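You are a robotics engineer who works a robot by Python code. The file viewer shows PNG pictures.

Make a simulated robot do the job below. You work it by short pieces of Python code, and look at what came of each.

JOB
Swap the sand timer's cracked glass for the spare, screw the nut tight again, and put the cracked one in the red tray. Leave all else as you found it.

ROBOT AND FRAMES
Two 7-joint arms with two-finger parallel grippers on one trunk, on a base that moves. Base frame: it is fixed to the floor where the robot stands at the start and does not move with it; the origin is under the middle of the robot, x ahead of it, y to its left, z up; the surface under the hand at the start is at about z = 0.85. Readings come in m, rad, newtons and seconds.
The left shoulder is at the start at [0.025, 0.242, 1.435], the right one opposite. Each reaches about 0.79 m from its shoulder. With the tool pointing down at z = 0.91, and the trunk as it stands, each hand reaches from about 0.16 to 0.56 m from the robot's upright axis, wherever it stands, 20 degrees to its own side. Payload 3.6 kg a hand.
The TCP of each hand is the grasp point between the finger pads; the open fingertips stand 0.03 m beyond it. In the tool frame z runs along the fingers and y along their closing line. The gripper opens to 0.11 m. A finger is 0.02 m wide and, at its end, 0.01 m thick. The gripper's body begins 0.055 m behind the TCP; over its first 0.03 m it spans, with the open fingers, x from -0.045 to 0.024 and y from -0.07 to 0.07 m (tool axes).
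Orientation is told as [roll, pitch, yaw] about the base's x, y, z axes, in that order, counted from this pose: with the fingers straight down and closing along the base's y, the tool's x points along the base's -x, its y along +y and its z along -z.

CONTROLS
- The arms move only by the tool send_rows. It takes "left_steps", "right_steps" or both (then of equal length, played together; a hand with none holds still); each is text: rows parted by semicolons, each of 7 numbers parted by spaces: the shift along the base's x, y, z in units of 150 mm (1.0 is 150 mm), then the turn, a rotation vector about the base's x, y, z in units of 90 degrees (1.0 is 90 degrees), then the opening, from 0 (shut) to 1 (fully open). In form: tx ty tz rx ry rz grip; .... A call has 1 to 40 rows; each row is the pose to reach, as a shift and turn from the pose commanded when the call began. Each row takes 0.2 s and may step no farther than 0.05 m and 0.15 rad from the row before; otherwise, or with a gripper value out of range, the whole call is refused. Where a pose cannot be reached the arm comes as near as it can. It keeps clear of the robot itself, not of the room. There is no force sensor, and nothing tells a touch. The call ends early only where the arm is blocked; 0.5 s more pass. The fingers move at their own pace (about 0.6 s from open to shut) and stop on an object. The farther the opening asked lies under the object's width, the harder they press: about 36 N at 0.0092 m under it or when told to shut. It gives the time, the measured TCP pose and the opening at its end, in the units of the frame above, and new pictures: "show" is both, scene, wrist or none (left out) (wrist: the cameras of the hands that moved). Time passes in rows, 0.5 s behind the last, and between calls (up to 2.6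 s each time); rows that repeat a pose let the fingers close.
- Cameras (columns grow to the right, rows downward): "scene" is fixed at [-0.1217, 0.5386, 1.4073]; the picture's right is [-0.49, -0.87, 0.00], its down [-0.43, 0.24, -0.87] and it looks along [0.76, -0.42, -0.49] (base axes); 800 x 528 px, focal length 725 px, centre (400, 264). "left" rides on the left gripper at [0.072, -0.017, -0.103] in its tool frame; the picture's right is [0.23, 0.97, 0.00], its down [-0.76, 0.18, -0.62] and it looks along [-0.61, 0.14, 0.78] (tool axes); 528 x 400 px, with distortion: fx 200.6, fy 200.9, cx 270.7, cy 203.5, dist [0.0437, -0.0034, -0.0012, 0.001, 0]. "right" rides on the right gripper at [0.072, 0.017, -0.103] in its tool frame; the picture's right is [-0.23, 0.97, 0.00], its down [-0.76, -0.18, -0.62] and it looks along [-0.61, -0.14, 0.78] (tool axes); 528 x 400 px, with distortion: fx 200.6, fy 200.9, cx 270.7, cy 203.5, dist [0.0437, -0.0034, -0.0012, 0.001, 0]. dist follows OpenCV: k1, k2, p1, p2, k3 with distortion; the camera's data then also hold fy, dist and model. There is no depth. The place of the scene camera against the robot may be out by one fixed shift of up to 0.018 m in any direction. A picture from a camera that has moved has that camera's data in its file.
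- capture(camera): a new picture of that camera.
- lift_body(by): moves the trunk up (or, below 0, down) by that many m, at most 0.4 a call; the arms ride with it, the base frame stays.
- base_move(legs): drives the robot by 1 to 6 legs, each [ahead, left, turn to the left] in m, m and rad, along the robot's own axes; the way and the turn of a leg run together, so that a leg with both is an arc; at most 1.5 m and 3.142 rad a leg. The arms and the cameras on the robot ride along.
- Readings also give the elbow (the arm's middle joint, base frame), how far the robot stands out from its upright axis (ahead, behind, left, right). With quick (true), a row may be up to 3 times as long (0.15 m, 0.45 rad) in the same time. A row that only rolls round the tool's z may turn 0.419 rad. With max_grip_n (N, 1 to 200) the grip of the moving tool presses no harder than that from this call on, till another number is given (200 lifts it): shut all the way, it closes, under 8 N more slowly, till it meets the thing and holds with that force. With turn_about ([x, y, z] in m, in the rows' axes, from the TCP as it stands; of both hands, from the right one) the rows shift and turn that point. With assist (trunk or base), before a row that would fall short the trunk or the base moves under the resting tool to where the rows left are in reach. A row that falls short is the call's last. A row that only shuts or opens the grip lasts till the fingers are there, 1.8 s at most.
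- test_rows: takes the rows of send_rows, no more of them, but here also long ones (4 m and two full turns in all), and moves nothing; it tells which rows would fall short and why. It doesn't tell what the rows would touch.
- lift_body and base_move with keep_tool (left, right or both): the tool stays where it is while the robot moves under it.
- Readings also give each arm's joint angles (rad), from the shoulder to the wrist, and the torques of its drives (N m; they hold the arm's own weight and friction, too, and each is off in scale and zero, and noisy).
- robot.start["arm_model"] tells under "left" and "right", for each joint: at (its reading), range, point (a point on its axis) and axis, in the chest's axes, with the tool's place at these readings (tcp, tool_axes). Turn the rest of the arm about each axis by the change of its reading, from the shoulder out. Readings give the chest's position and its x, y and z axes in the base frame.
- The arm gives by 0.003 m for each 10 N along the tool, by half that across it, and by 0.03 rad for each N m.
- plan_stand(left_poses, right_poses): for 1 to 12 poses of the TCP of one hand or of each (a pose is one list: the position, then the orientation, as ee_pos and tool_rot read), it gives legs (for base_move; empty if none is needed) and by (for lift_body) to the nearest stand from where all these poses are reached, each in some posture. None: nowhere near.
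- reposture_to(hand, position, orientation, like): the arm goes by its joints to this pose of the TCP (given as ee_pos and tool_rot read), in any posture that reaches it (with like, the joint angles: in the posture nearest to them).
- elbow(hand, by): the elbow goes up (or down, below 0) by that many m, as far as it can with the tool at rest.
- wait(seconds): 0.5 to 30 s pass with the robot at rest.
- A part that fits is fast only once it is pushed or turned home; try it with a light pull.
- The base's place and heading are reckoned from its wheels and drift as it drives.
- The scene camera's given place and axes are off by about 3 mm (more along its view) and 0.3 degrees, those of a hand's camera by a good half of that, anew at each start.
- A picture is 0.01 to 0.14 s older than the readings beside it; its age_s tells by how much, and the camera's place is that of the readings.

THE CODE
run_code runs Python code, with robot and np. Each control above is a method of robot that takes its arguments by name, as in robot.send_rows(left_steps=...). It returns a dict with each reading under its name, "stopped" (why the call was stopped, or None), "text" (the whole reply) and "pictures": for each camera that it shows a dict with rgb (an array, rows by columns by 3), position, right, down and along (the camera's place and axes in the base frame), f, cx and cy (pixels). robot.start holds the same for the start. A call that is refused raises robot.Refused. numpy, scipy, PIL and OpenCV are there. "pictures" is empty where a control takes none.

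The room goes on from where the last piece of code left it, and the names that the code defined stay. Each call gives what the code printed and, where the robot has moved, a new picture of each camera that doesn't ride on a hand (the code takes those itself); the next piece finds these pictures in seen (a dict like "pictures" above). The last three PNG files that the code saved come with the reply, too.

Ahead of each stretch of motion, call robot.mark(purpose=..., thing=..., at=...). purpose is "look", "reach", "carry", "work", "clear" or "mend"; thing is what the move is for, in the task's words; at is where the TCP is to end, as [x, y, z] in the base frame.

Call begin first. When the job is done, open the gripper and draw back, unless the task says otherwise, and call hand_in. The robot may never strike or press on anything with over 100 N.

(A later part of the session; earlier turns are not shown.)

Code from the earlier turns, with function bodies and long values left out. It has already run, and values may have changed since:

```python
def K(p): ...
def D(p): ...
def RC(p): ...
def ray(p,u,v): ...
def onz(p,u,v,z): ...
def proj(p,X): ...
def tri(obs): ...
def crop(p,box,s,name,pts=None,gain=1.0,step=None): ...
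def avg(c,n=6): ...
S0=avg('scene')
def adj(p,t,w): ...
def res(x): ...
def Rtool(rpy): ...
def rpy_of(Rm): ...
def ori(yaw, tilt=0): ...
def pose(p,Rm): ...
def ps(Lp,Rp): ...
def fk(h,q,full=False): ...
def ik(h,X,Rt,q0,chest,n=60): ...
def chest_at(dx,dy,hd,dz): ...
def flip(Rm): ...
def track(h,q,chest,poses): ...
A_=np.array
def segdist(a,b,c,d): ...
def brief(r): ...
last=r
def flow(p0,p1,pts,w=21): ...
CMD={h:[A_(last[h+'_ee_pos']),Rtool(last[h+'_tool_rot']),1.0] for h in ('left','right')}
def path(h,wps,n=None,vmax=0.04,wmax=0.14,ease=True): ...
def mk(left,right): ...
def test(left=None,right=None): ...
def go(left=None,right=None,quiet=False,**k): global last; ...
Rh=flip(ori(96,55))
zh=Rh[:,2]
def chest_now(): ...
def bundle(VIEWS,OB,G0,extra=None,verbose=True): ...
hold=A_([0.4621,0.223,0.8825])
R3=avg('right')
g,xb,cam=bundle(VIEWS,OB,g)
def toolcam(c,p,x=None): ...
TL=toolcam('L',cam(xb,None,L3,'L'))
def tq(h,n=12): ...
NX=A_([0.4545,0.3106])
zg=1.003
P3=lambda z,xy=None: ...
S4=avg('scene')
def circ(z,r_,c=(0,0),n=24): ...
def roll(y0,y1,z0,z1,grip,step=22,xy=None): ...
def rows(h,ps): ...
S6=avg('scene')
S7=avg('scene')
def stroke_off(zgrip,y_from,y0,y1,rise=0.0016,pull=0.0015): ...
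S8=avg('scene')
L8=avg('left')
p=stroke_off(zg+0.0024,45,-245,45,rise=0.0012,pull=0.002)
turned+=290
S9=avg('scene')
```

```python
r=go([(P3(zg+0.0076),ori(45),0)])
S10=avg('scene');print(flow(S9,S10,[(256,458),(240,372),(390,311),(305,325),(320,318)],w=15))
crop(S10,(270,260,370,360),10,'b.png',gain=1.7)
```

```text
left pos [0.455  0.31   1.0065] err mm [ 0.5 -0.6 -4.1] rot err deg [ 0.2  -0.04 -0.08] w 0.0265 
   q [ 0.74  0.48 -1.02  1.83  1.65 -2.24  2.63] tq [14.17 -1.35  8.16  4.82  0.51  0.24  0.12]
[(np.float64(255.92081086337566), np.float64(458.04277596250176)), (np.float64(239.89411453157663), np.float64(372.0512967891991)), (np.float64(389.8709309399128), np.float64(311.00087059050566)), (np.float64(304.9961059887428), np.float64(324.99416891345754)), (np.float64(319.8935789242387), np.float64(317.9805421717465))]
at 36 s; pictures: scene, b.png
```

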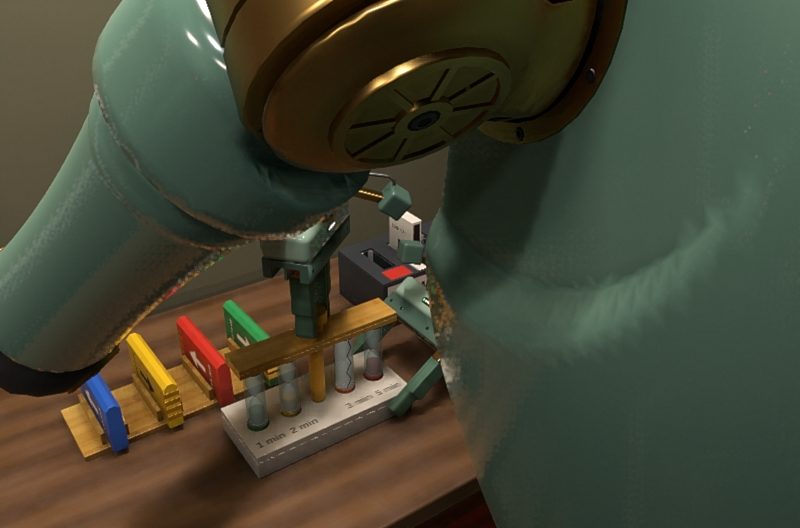

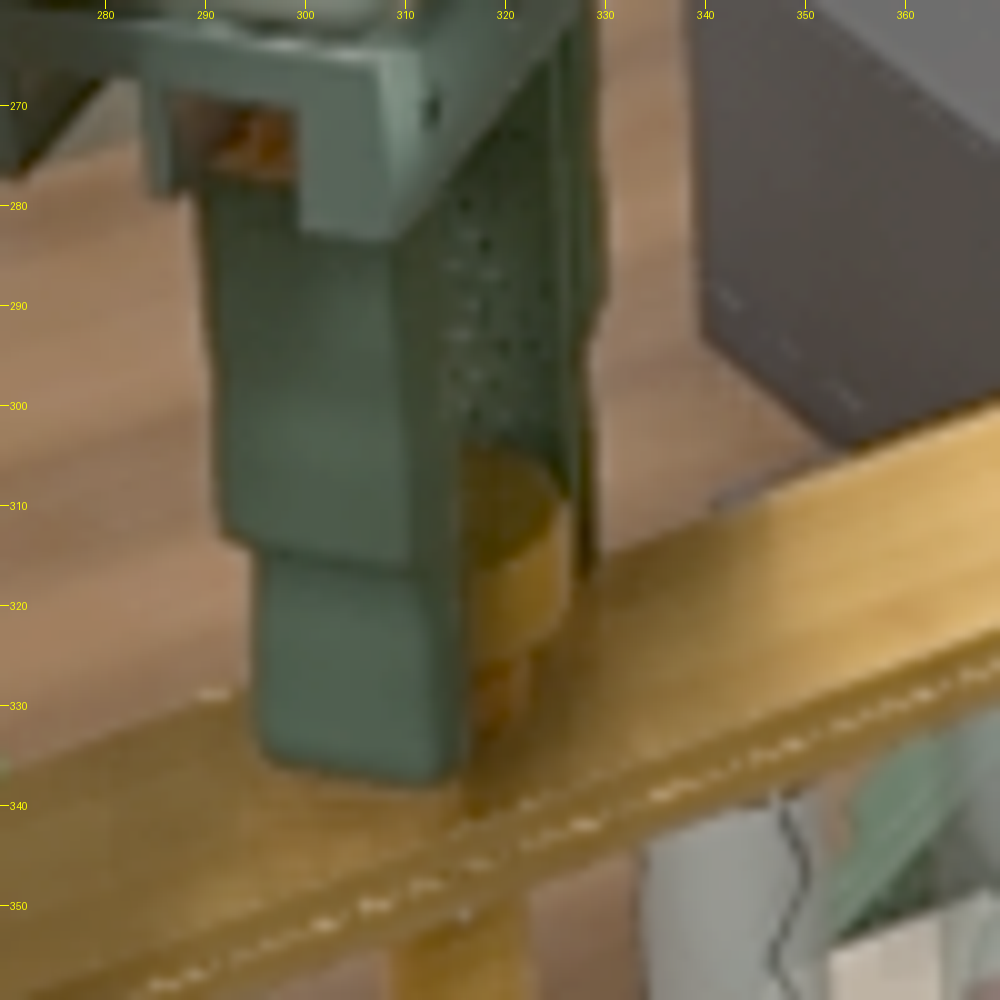

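```python
p=stroke_off(zg+0.0034,45,-245,45,rise=0.0012,pull=0.0028)
r=go(p);turned+=290
S11=avg('scene');L11=avg('left');print(flow(S10,S11,[(256,458),(240,372),(390,311),(305,325),(320,318)],w=15))
crop(S11,(270,260,370,360),10,'b.png',gain=1.7)
crop(L11,(210,120,330,230),8,'a.png',pts=proj(TL,circ(0.0115,0.0135)),gain=1.7)
```

```text
left pos [0.4538 0.3099 1.0073] err mm [-0.7 -0.7 -3.1] rot err deg [ 0.08  0.24 -0.02] w 0.0265 
   q [ 0.75  0.49 -1.03  1.82  1.65 -2.22  2.63] tq [15.   -0.25  9.51  4.95 -0.08  0.07  0.07]
[(np.float64(255.29991966485977), np.float64(457.7775308787823)), (np.float64(239.75821247696877), np.float64(371.7507343143225)), (np.float64(389.65075770020485), np.float64(310.80521266162395)), (np.float64(304.91309121996164), np.float64(323.7303202152252)), (np.float64(319.3053998351097), np.float64(317.3111478090286))]
at 44 s; pictures: scene, b.png, a.png
```

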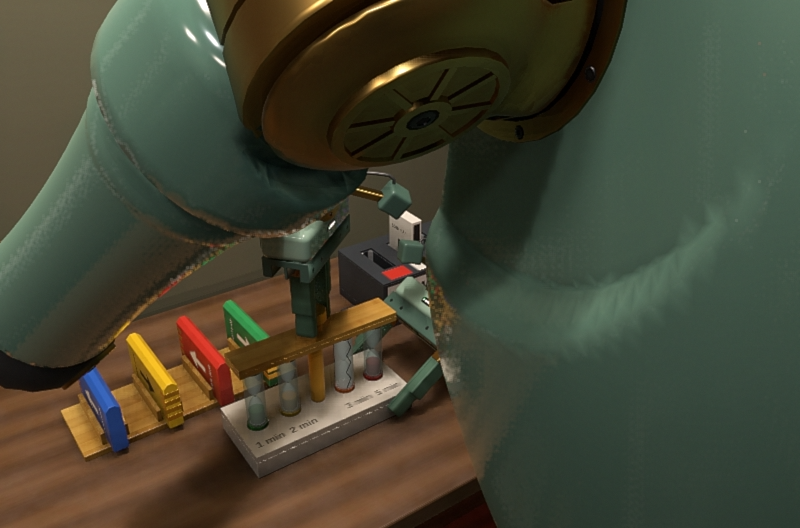

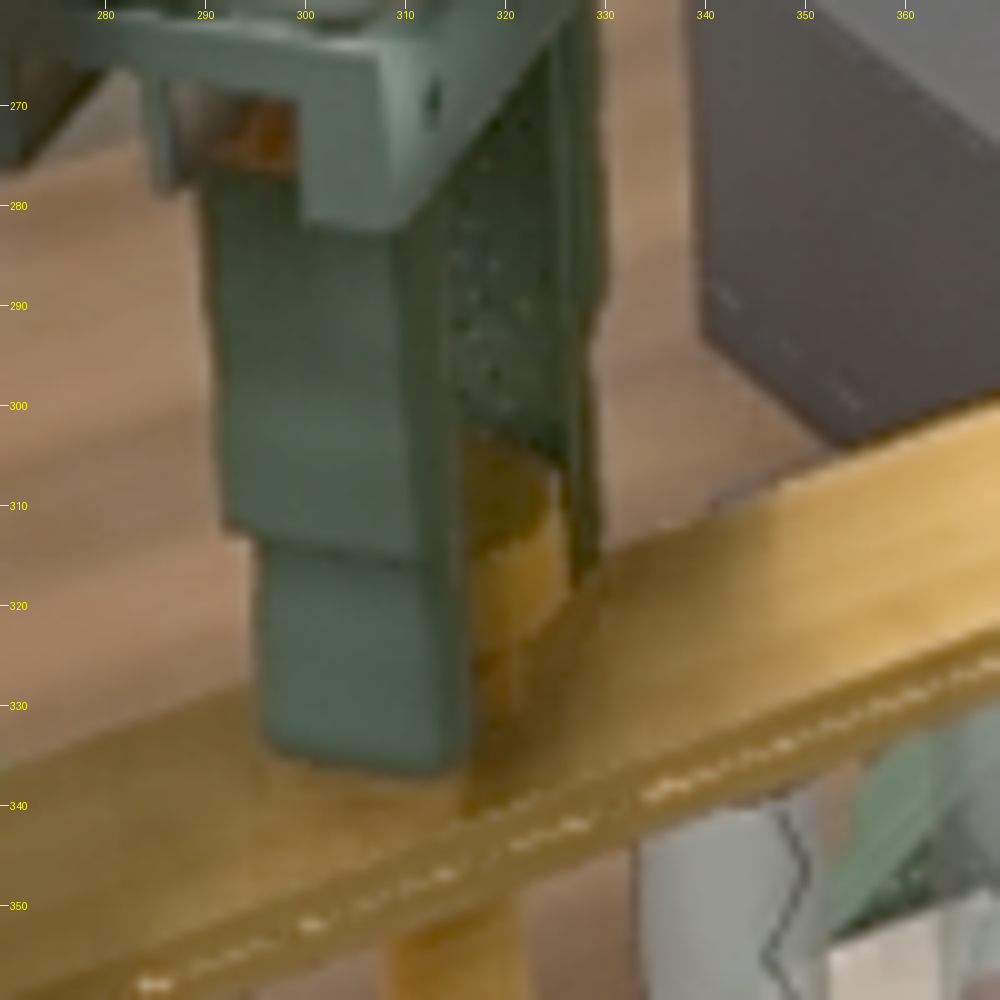

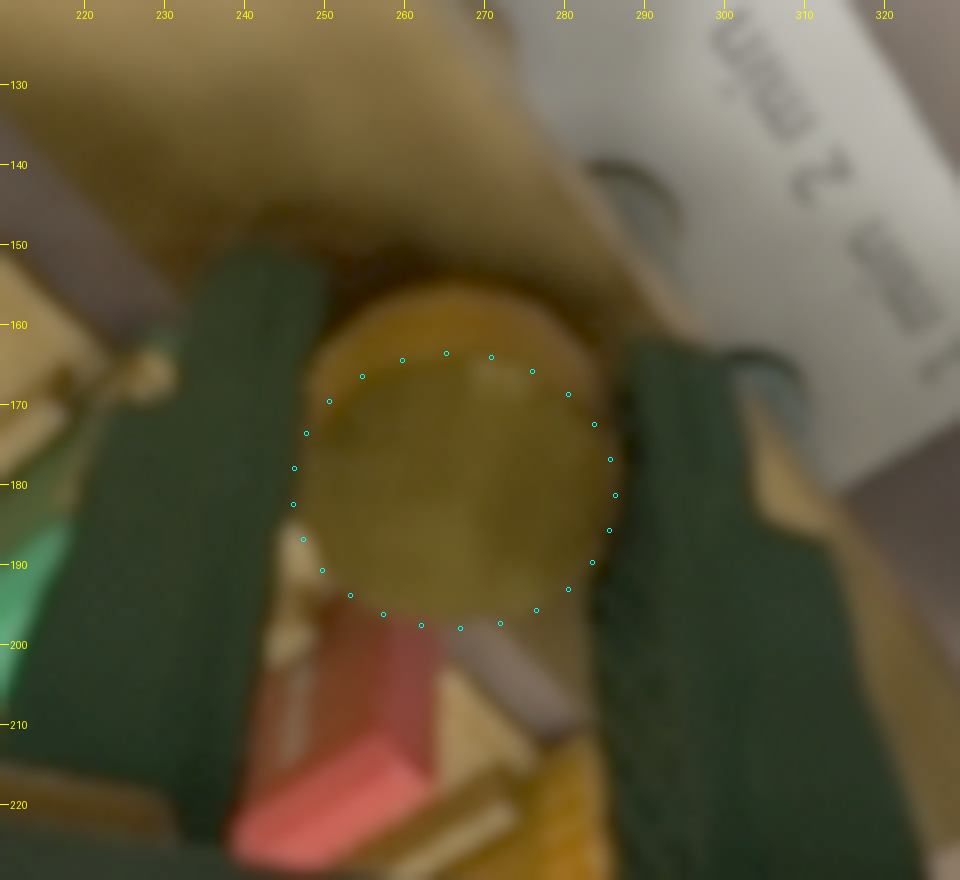

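```python
p=stroke_off(zg+0.0045,45,-245,45,rise=0.0012,pull=0.0028)
r=go(p);turned+=290
S12=avg('scene');L12=avg('left');print(flow(S11,S12,[(256,458),(240,372),(390,311),(305,325),(320,318)],w=15))
crop(S12,(270,260,370,360),10,'b.png',gain=1.7)
```

```text
left pos [0.4537 0.3102 1.0077] err mm [-0.8 -0.4 -3.8] rot err deg [-0.08  0.41  0.09] w 0.0264 
   q [ 0.78  0.5  -1.06  1.82  1.66 -2.19  2.62] tq [16.01 -1.04  9.41  4.05 -0.38 -0.1   0.15]
[(np.float64(255.7294559776783), np.float64(458.29426461458206)), (np.float64(239.47714895009995), np.float64(371.79081586003304)), (np.float64(389.8366345614195), np.float64(311.1694892048836)), (np.float64(305.02780903689563), np.float64(324.70708683133125)), (np.float64(319.917136490345), np.float64(317.3097642660141))]
at 52 s; pictures: scene, b.png
```

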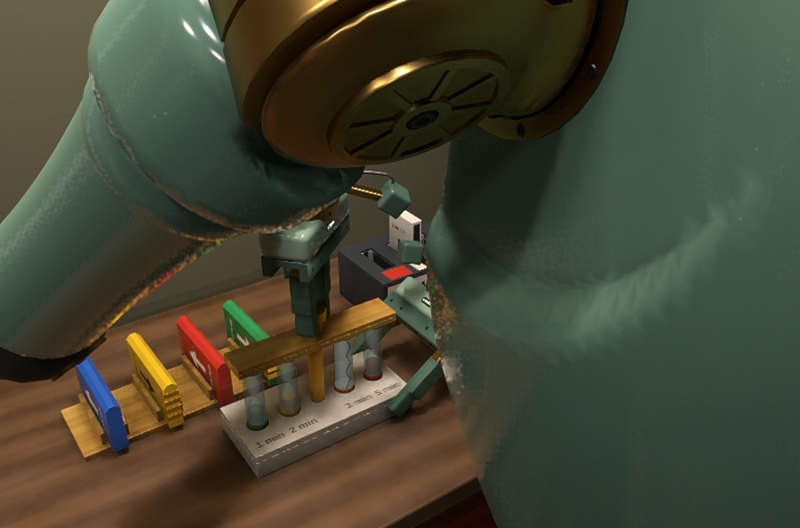

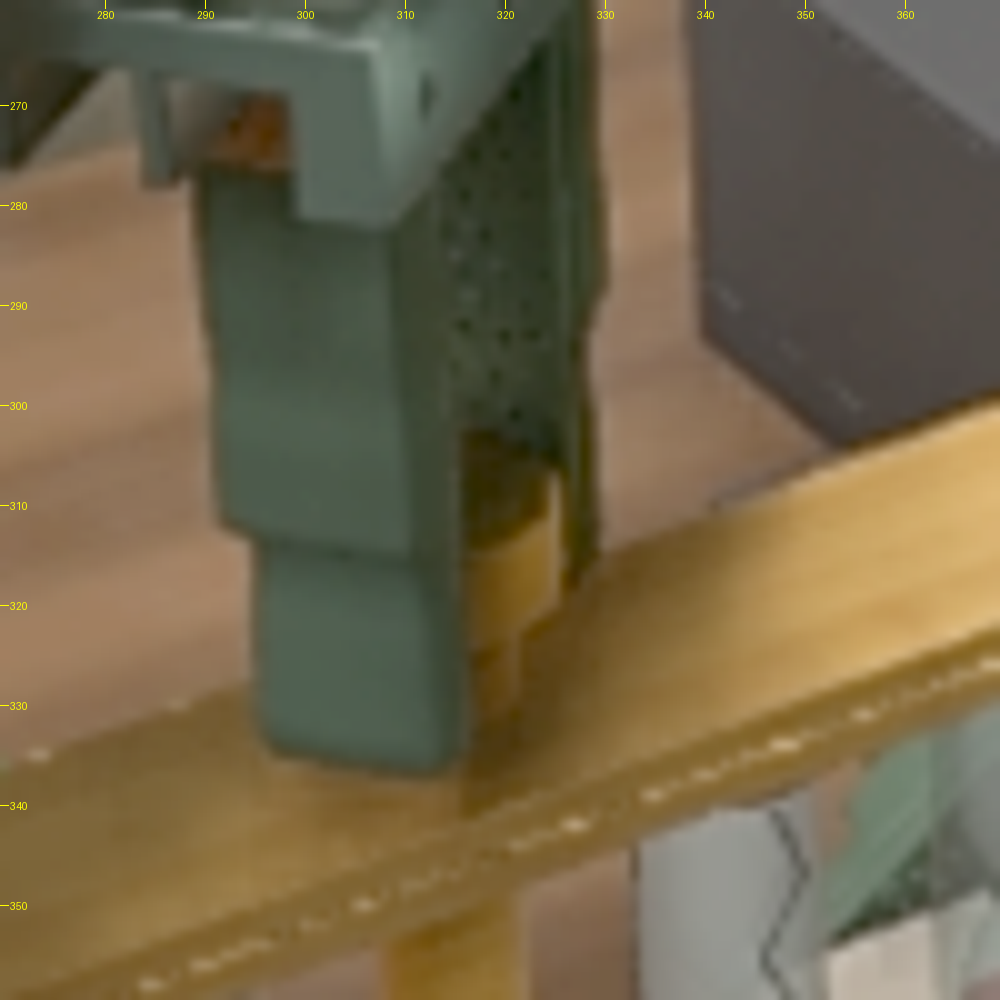

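```python
R12=avg('right');print('right w',last['right_width'],flow(R3,R12,[(202.5,215.3),(342,190),(269,57),(113,100)]))
print('timer vs start',flow(S4,S12,[(256,458),(240,372),(390,311),(222,408)],w=15))
NX=NX+[0.0,0.0005]
p=stroke_off(zg+0.0052,45,-245,45,rise=0.001,pull=0.0025)
r=go(p);turned+=290
S13=avg('scene');L13=avg('left');print(flow(S12,S13,[(256,458),(240,372),(390,311),(305,325),(320,318)],w=15))
crop(S13,(270,260,370,360),10,'b.png',gain=1.7)
```

```text
right w 0.0899 [(np.float64(202.74941554665565), np.float64(215.35253375321628)), (np.float64(342.04519659653306), np.float64(190.2528566122055)), (np.float64(270.2972294986248), np.float64(58.43548172712326)), (np.float64(113.7730743587017), np.float64(100.53214862942696))]
timer vs start [(np.float64(255.98511433880776), np.float64(457.9811669755727)), (np.float64(239.41706955432892), np.float64(371.6015544831753)), (np.float64(389.2740646004677), np.float64(310.83480839431286)), (np.float64(221.38944280147552), np.float64(407.82140189409256))]
left pos [0.4542 0.3102 1.0116] err mm [-0.3 -0.9 -0.1] rot err deg [ 0.16  0.16 -0.31] w 0.0264 
   q [ 0.8   0.51 -1.08  1.83  1.67 -2.19  2.64] tq [11.9   0.09  6.74  2.8   0.08  0.16  0.06]
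[(np.float64(256.6371518075466), np.float64(457.95391711965203)), (np.float64(240.61731347441673), np.float64(372.26213589310646)), (np.float64(390.7371498346329), np.float64(311.13514019548893)), (np.float64(305.773982450366), np.float64(321.5230966806412)), (np.float64(320.8855652064085), np.float64(314.5618769824505))]
at 60 s; pictures: scene, b.png
```

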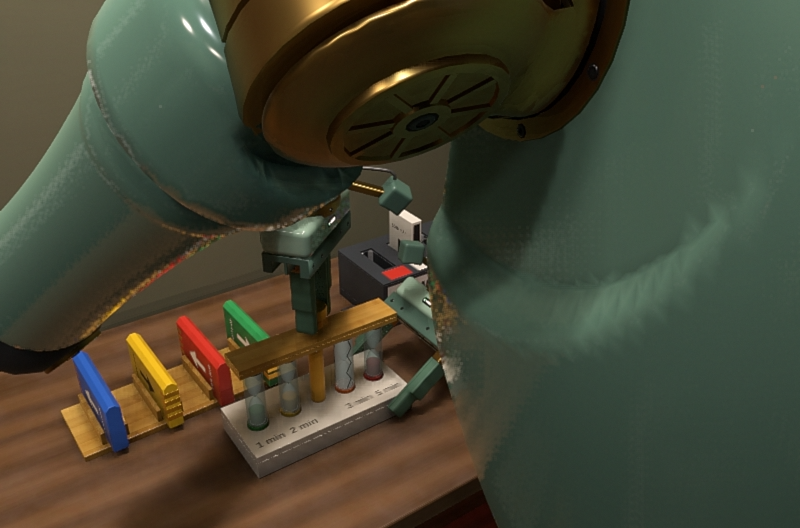

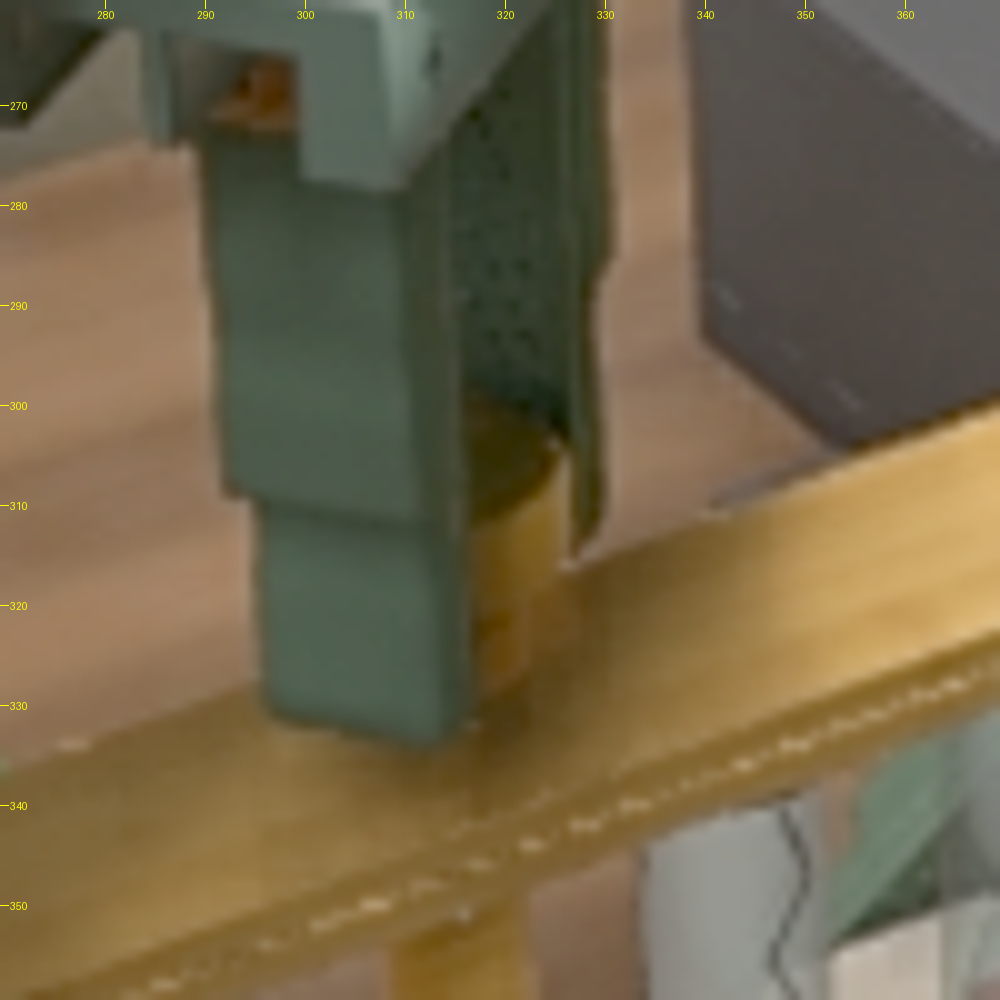

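```python
PARK=A_([0.39,0.50]);ypark=-20
robot.mark(purpose='carry',thing='nut',at=P3(0.887,PARK).tolist())
p=[(P3(1.018),ori(45),0),(P3(1.03),ori(45),0)]
keep=list(CMD['left']);CMD['left']=list(p[-1])
p+=path('left',[([0.44,0.36,1.045],ori(28),0),([0.40,0.47,1.01],ori(-3),0),(P3(0.915,PARK),ori(ypark),0)])
CMD['left']=keep
test(p);r=go(p)
S14=avg('scene');L14=avg('left')
crop(S14,(215,280,425,440),6,'b.png',gain=1.4)
crop(L14,(60,20,460,260),3,'a.png',pts=proj(TL,circ(0.0115,0.0135)),gain=1.5)
```

```text
12 0 every row is in reach
left pos [0.3887 0.4998 0.9156] err mm [-1.3 -0.2  0.6] rot err deg [0.09 0.09 0.06] w 0.0264 
   q [ 0.25  0.93 -0.72  1.89  1.35 -1.7   0.86] tq [ 6.73  6.03  5.98  2.43 -0.03  0.2   0.1 ]
at 63 s; pictures: scene, b.png, a.png
```

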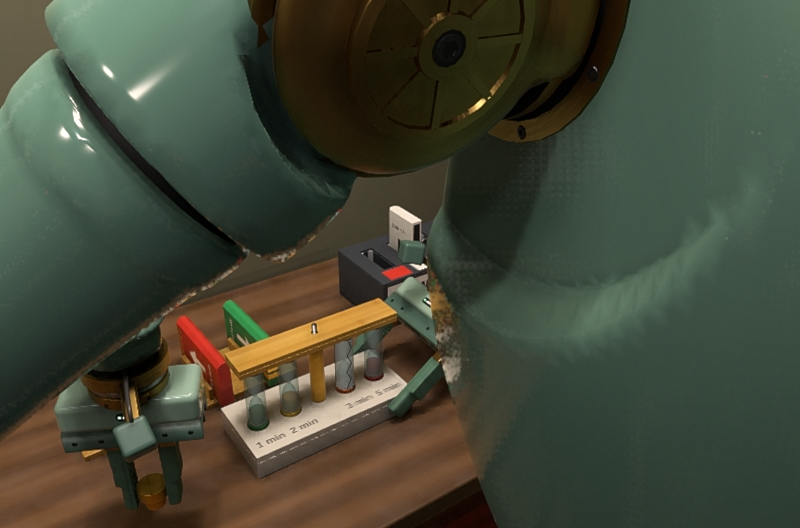

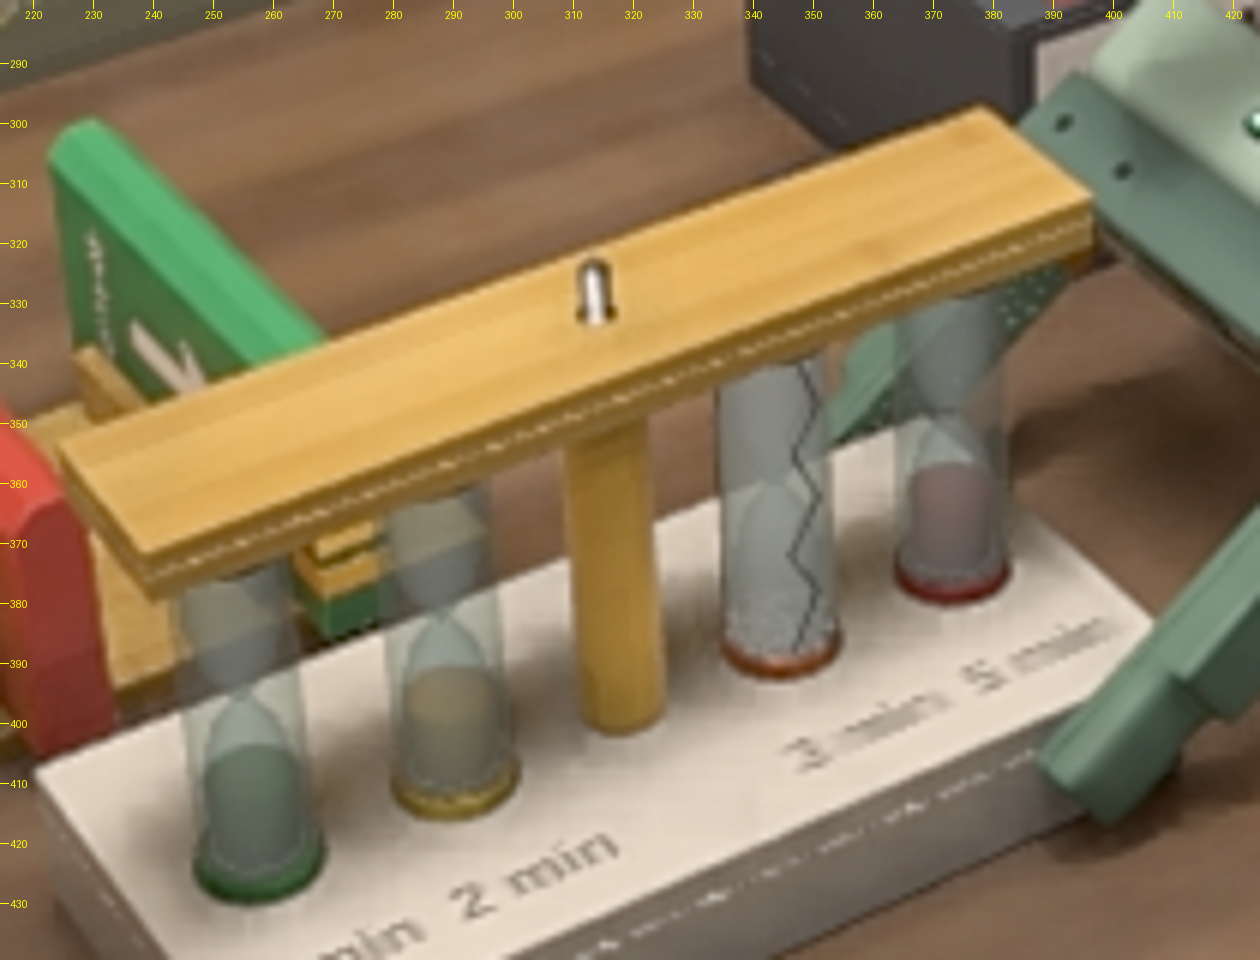

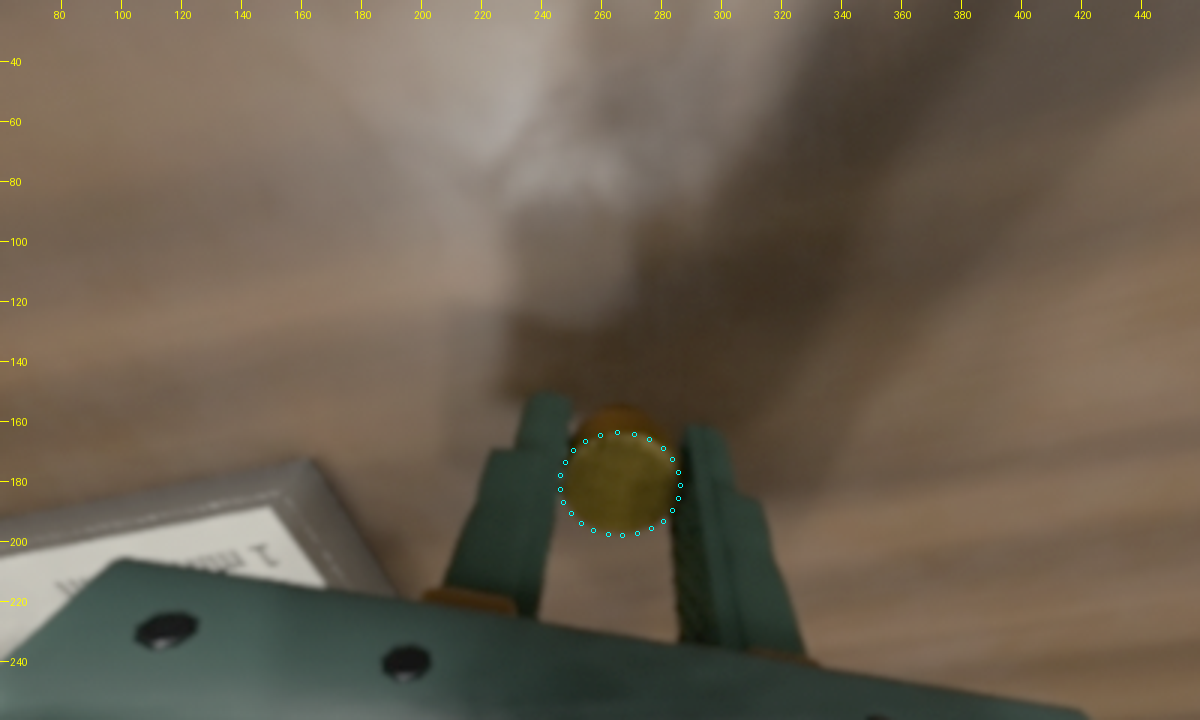

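```python
def chain(h,first,wps,**k):
    keep=list(CMD[h]);CMD[h]=list(first[-1])
    try: return first+path(h,wps,**k)
    finally: CMD[h]=keep
zpark=0.887
p=[(P3(z,PARK),ori(ypark),0) for z in (0.902,0.893,0.889,zpark,zpark)]+[(P3(zpark,PARK),ori(ypark),0.22),(P3(zpark,PARK),ori(ypark),0.4)]
r=go(p)
S15=avg('scene');L15=avg('left')
crop(S15,(60,400,260,528),6,'a.png',gain=1.5)
crop(L15,(210,120,330,230),8,'b.png',pts=proj(TL,circ(0.0115,0.0135)),gain=1.7)
NX=A_([0.4545,0.3106]);ybar=-84
pl=chain('left',[(P3(zpark+0.012,PARK),ori(ypark),0.4)],[(P3(0.96,PARK+[0.003,-0.005]),ori(ypark-12),0.45),([0.415,0.44,1.025],ori(-48),0.52),(P3(1.025),ori(ybar),0.55)])
Rg=flip(ori(96,50))
pr=chain('right',[(hold,Rh,0.85),(hold,Rh,1.0),(hold,Rh,1.0)],[(hold-0.055*zh,Rh,1.0),([0.468,0.165,1.005],Rg,0.38)],vmax=0.025)
test(pl,pr)
```

```text
left pos [0.3896 0.4988 0.8883] err mm [-0.4 -1.2  1.3] rot err deg [-0.07 -0.03  0.29] w 0.0438 
   q [ 0.23  0.88 -0.74  1.8   1.27 -1.62  0.79] tq [7.36 5.6  5.52 2.42 0.05 0.02 0.15]
11 10 every row is in reach
at 65 s; pictures: scene, a.png, b.png
```

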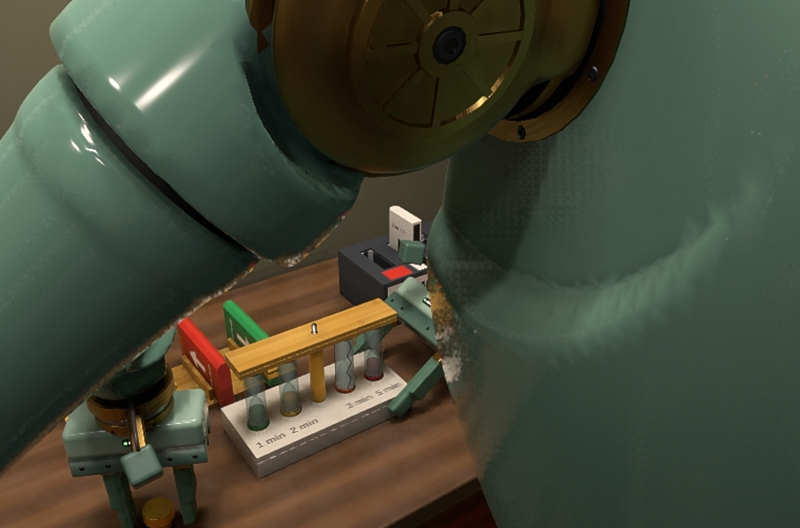

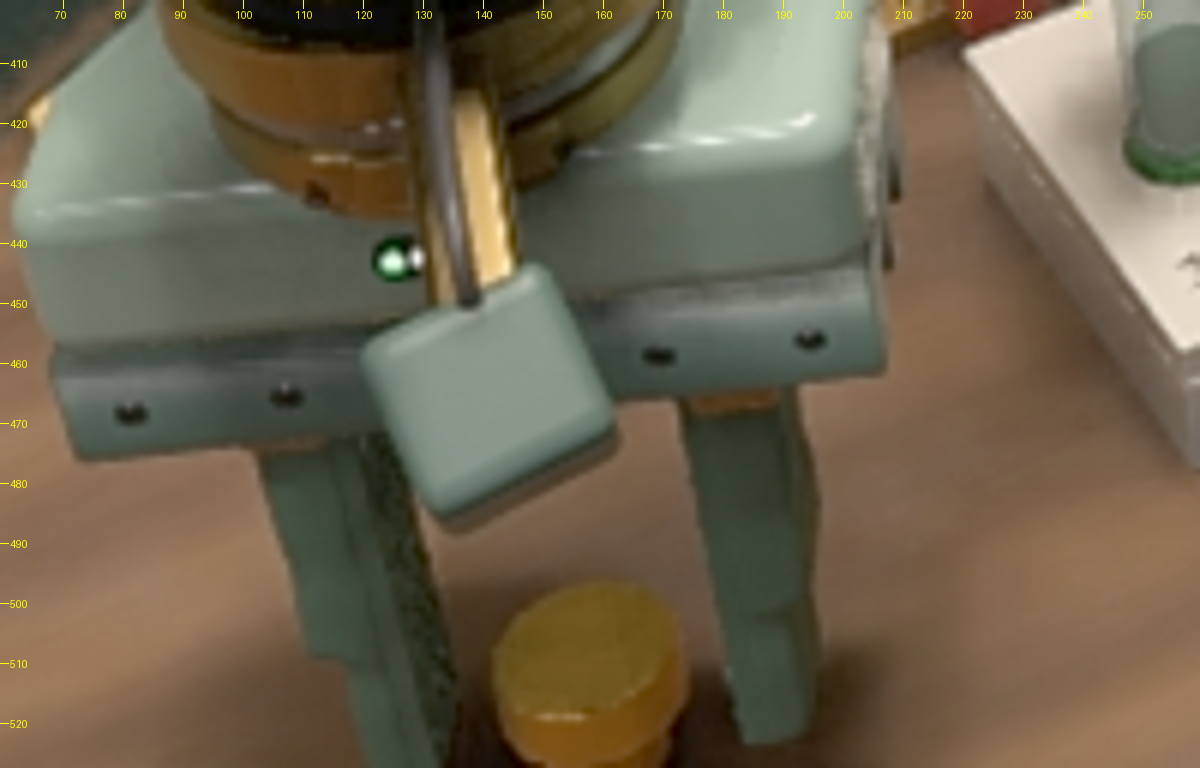

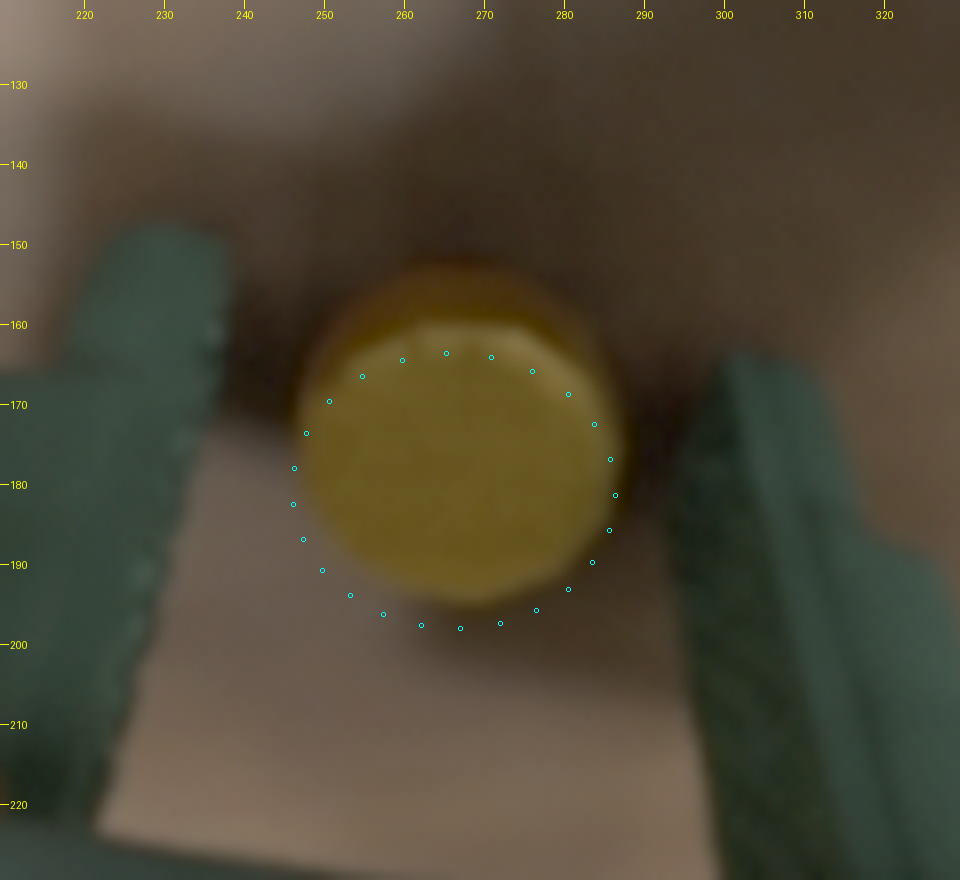

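```python
robot.mark(purpose='reach',thing='top bar of the sand timer',at=P3(0.98).tolist())
r=go(pl,pr)
S16=avg('scene');L16=avg('left');R16=avg('right')
def wcam(T,h,pos=None,Rt=None):
    pos=CMD[h][0] if pos is None else pos;Rt=CMD[h][1] if Rt is None else Rt
    q=dict(T);q['position']=pos+Rt@T['position']
    for k in ('right','down','along'): q[k]=Rt@T[k]
    return q
print(flow(S0,S16,[(256,458),(240,372),(390,311),(222,408),(410,388)],w=15))
Lw=wcam(TL,'left')
crop(L16,(150,0,400,240),5,'a.png',pts=proj(Lw,[g[k] for k in 'ABCDEFGH']+[[*NX,0.9672],[*NX,0.977]]),gain=1.4)
crop(R16,(120,0,420,240),4,'b.png',pts=proj(cam(xb,None,R16,'R'),[g[k] for k in ['A','D','Ab','E','F']]),gain=1.2)
```

```text
left pos [0.4525 0.3109 1.0254] err mm [-2.   0.3  0.4] rot err deg [ 0.01 -0.06 -0.11] w 0.0605 
   q [ 0.75  0.48 -0.99  1.86  1.73 -2.32  0.45] tq [11.68 -0.39  6.02  2.62 -0.01  0.11  0.15]
right pos [0.4676 0.1646 1.0047] err mm [-0.4 -0.4 -0.3] rot err deg [ 0.21 -0.2   0.03] w 0.0421 
   q [ 0.82  0.55 -1.23  1.58  1.92 -1.02  2.38] tq [12.69  0.35  5.69  3.84  0.52  0.41 -0.13]
[(np.float64(256.3501579463482), np.float64(457.9205813705921)), (np.float32(241.93591), np.float64(369.063704662025)), (np.float64(390.55757823586464), np.float64(311.2140889763832)), (np.float64(222.34773090481758), np.float64(407.95207132026553)), (np.float64(410.36660304665565), np.float64(388.12594759464264))]
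at 67 s; pictures: scene, a.png, b.png
```

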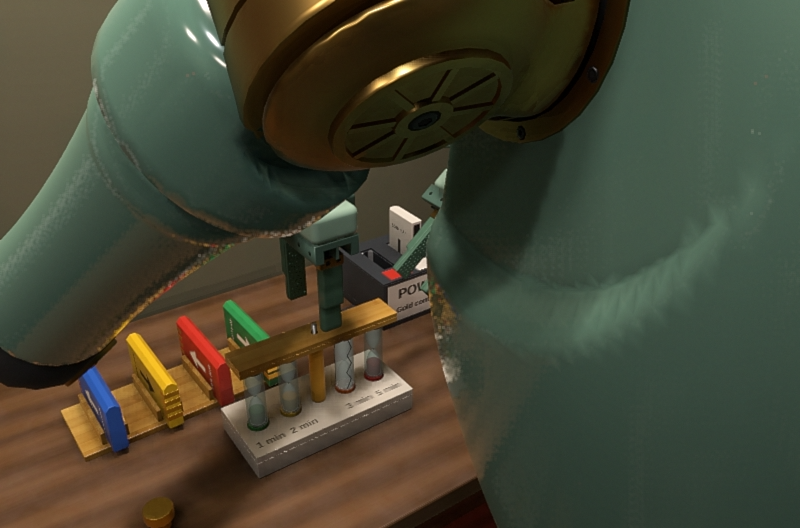

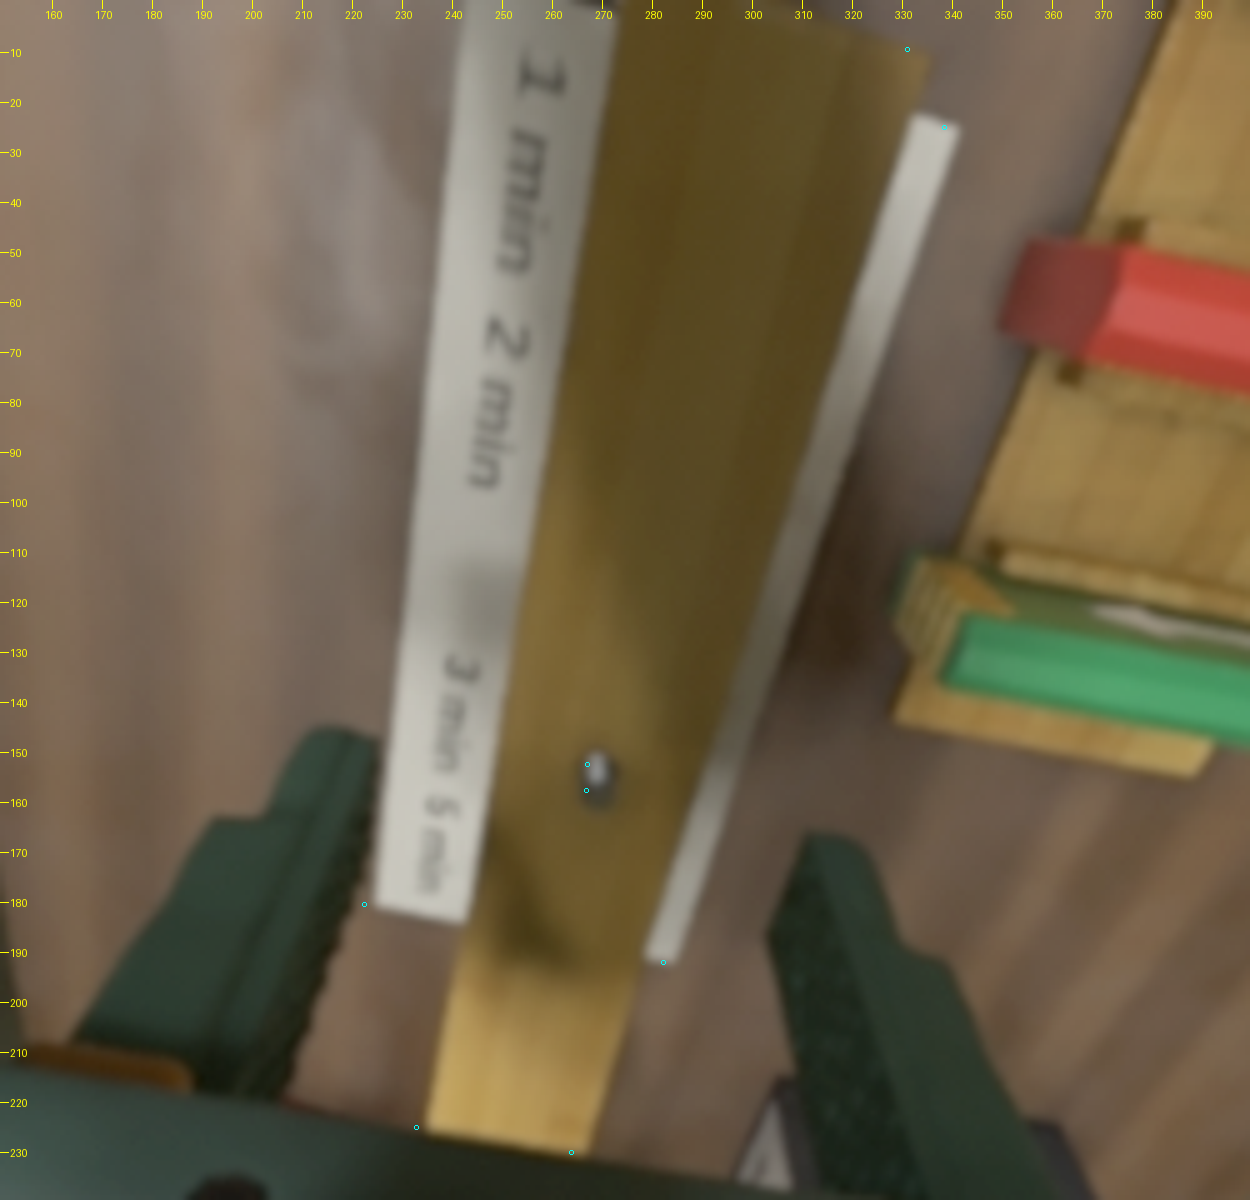

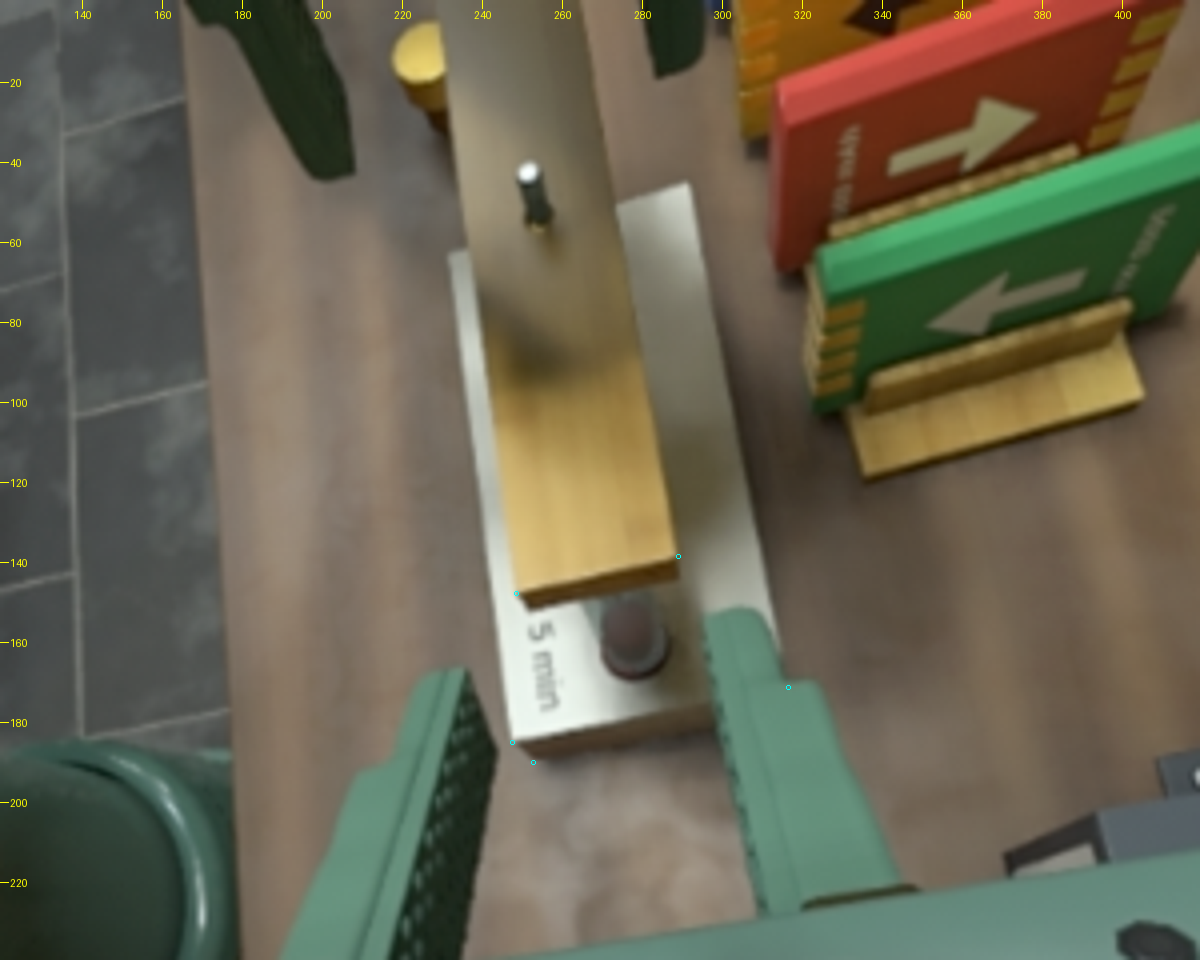

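```python
BX=NX+[0.001,0.0];zb=0.979
p=[(P3(z,BX),ori(ybar),g_) for z,g_ in ((1.012,0.53),(0.995,0.5),(0.984,0.47),(zb,0.45))]
r=go(p)
S17=avg('scene');L17=avg('left')
for z in (zb-0.9672,):
    pts=[[x,y,z] for x in (-0.09,-0.05,-0.02,0,0.02,0.04,0.06) for y in (-0.018,0.018)]+[[0,0,z],[0,0,z-0.0098]]
crop(L17,(190,0,370,240),5,'a.png',pts=proj(TL,pts),gain=1.6)
```

```text
left pos [0.4556 0.3099 0.9771] err mm [ 0.1 -0.7 -1.9] rot err deg [-0.23 -0.02 -0.11] w 0.0498 
   q [ 0.65  0.45 -0.96  1.77  1.53 -2.18  0.27] tq [11.37 -0.71  5.59  3.1   0.02  0.04  0.14]
at 69 s; pictures: scene, a.png
```

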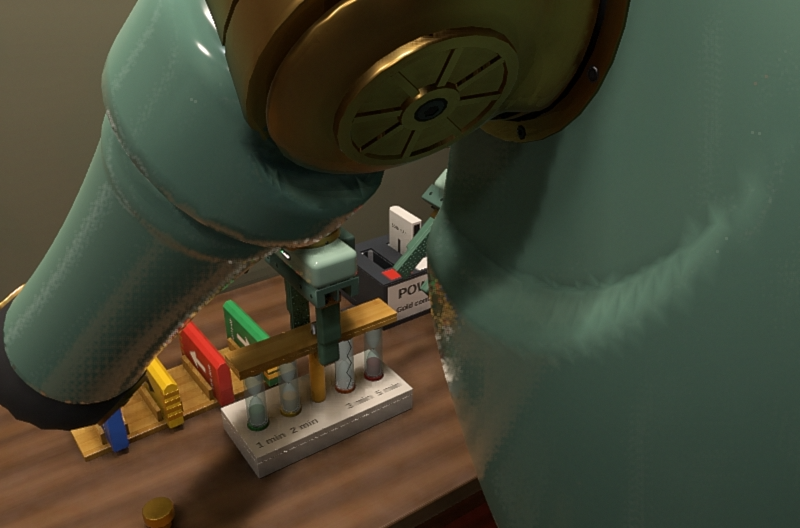

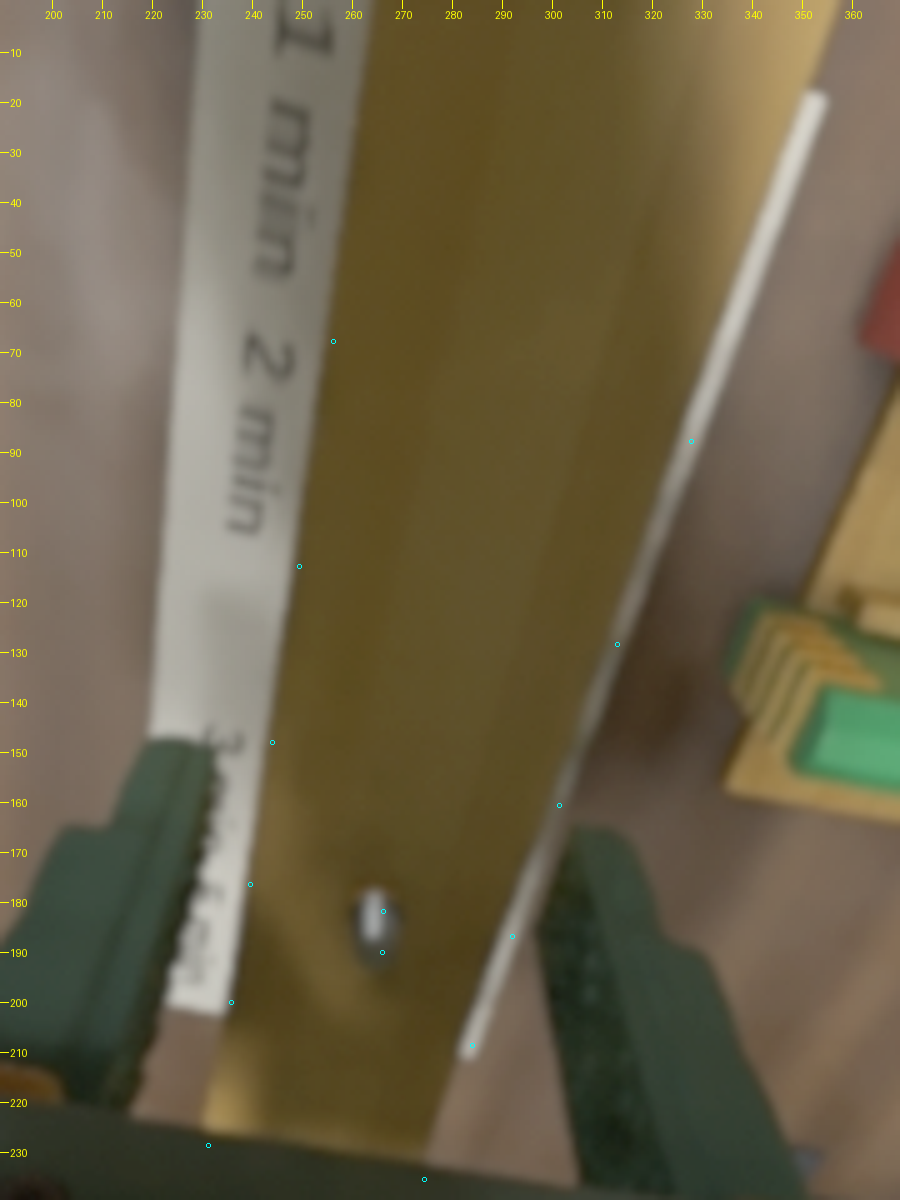

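```python
BX=NX+[0.0001,0.0]
r=go([(P3(zb,BX),ori(ybar),0.4),(P3(zb,BX),ori(ybar),0.3),(P3(zb,BX),ori(ybar),0.0)])
S18=avg('scene');L18=avg('left');R18=avg('right');seat=dict(r)
print(flow(S17,S18,[(256,458),(240,372),(390,311)],w=15))
robot.mark(purpose='carry',thing='top bar of the sand timer',at=[0.42,0.47,1.05])
r=go([(P3(zb+d,BX),ori(ybar),0.0) for d in (0.002,0.005,0.009,0.014,0.02,0.025)])
S19=avg('scene');L19=avg('left');R19=avg('right');above=dict(r)
crop(S19,(215,260,425,440),6,'a.png',gain=1.4)
crop(L19,(190,0,370,240),4,'b.png',gain=1.6)
crop(R19,(180,0,360,200),5,'c.png',gain=1.3)
```

```text
left pos [0.4547 0.31   0.9774] err mm [ 0.1 -0.6 -1.6] rot err deg [-0.19  0.21 -0.11] w 0.0357 
   q [ 0.65  0.45 -0.96  1.77  1.53 -2.18  0.27] tq [11.5  -0.66  5.88  3.17 -0.1   0.11  0.11]
[(np.float64(255.97912554815412), np.float64(458.0112326582894)), (np.float64(240.0390170738101), np.float64(371.17759773135185)), (np.float64(389.79927176237106), np.float64(310.65230852365494))]
left pos [0.4544 0.3101 1.0032] err mm [-0.2 -0.5 -0.8] rot err deg [-0.18  0.1  -0.17] w 0.0357 
   q [ 0.7   0.46 -0.96  1.82  1.63 -2.27  0.36] tq [10.93 -0.74  5.87  2.76 -0.12  0.03  0.14]
at 72 s; pictures: scene, a.png, b.png, c.png
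```

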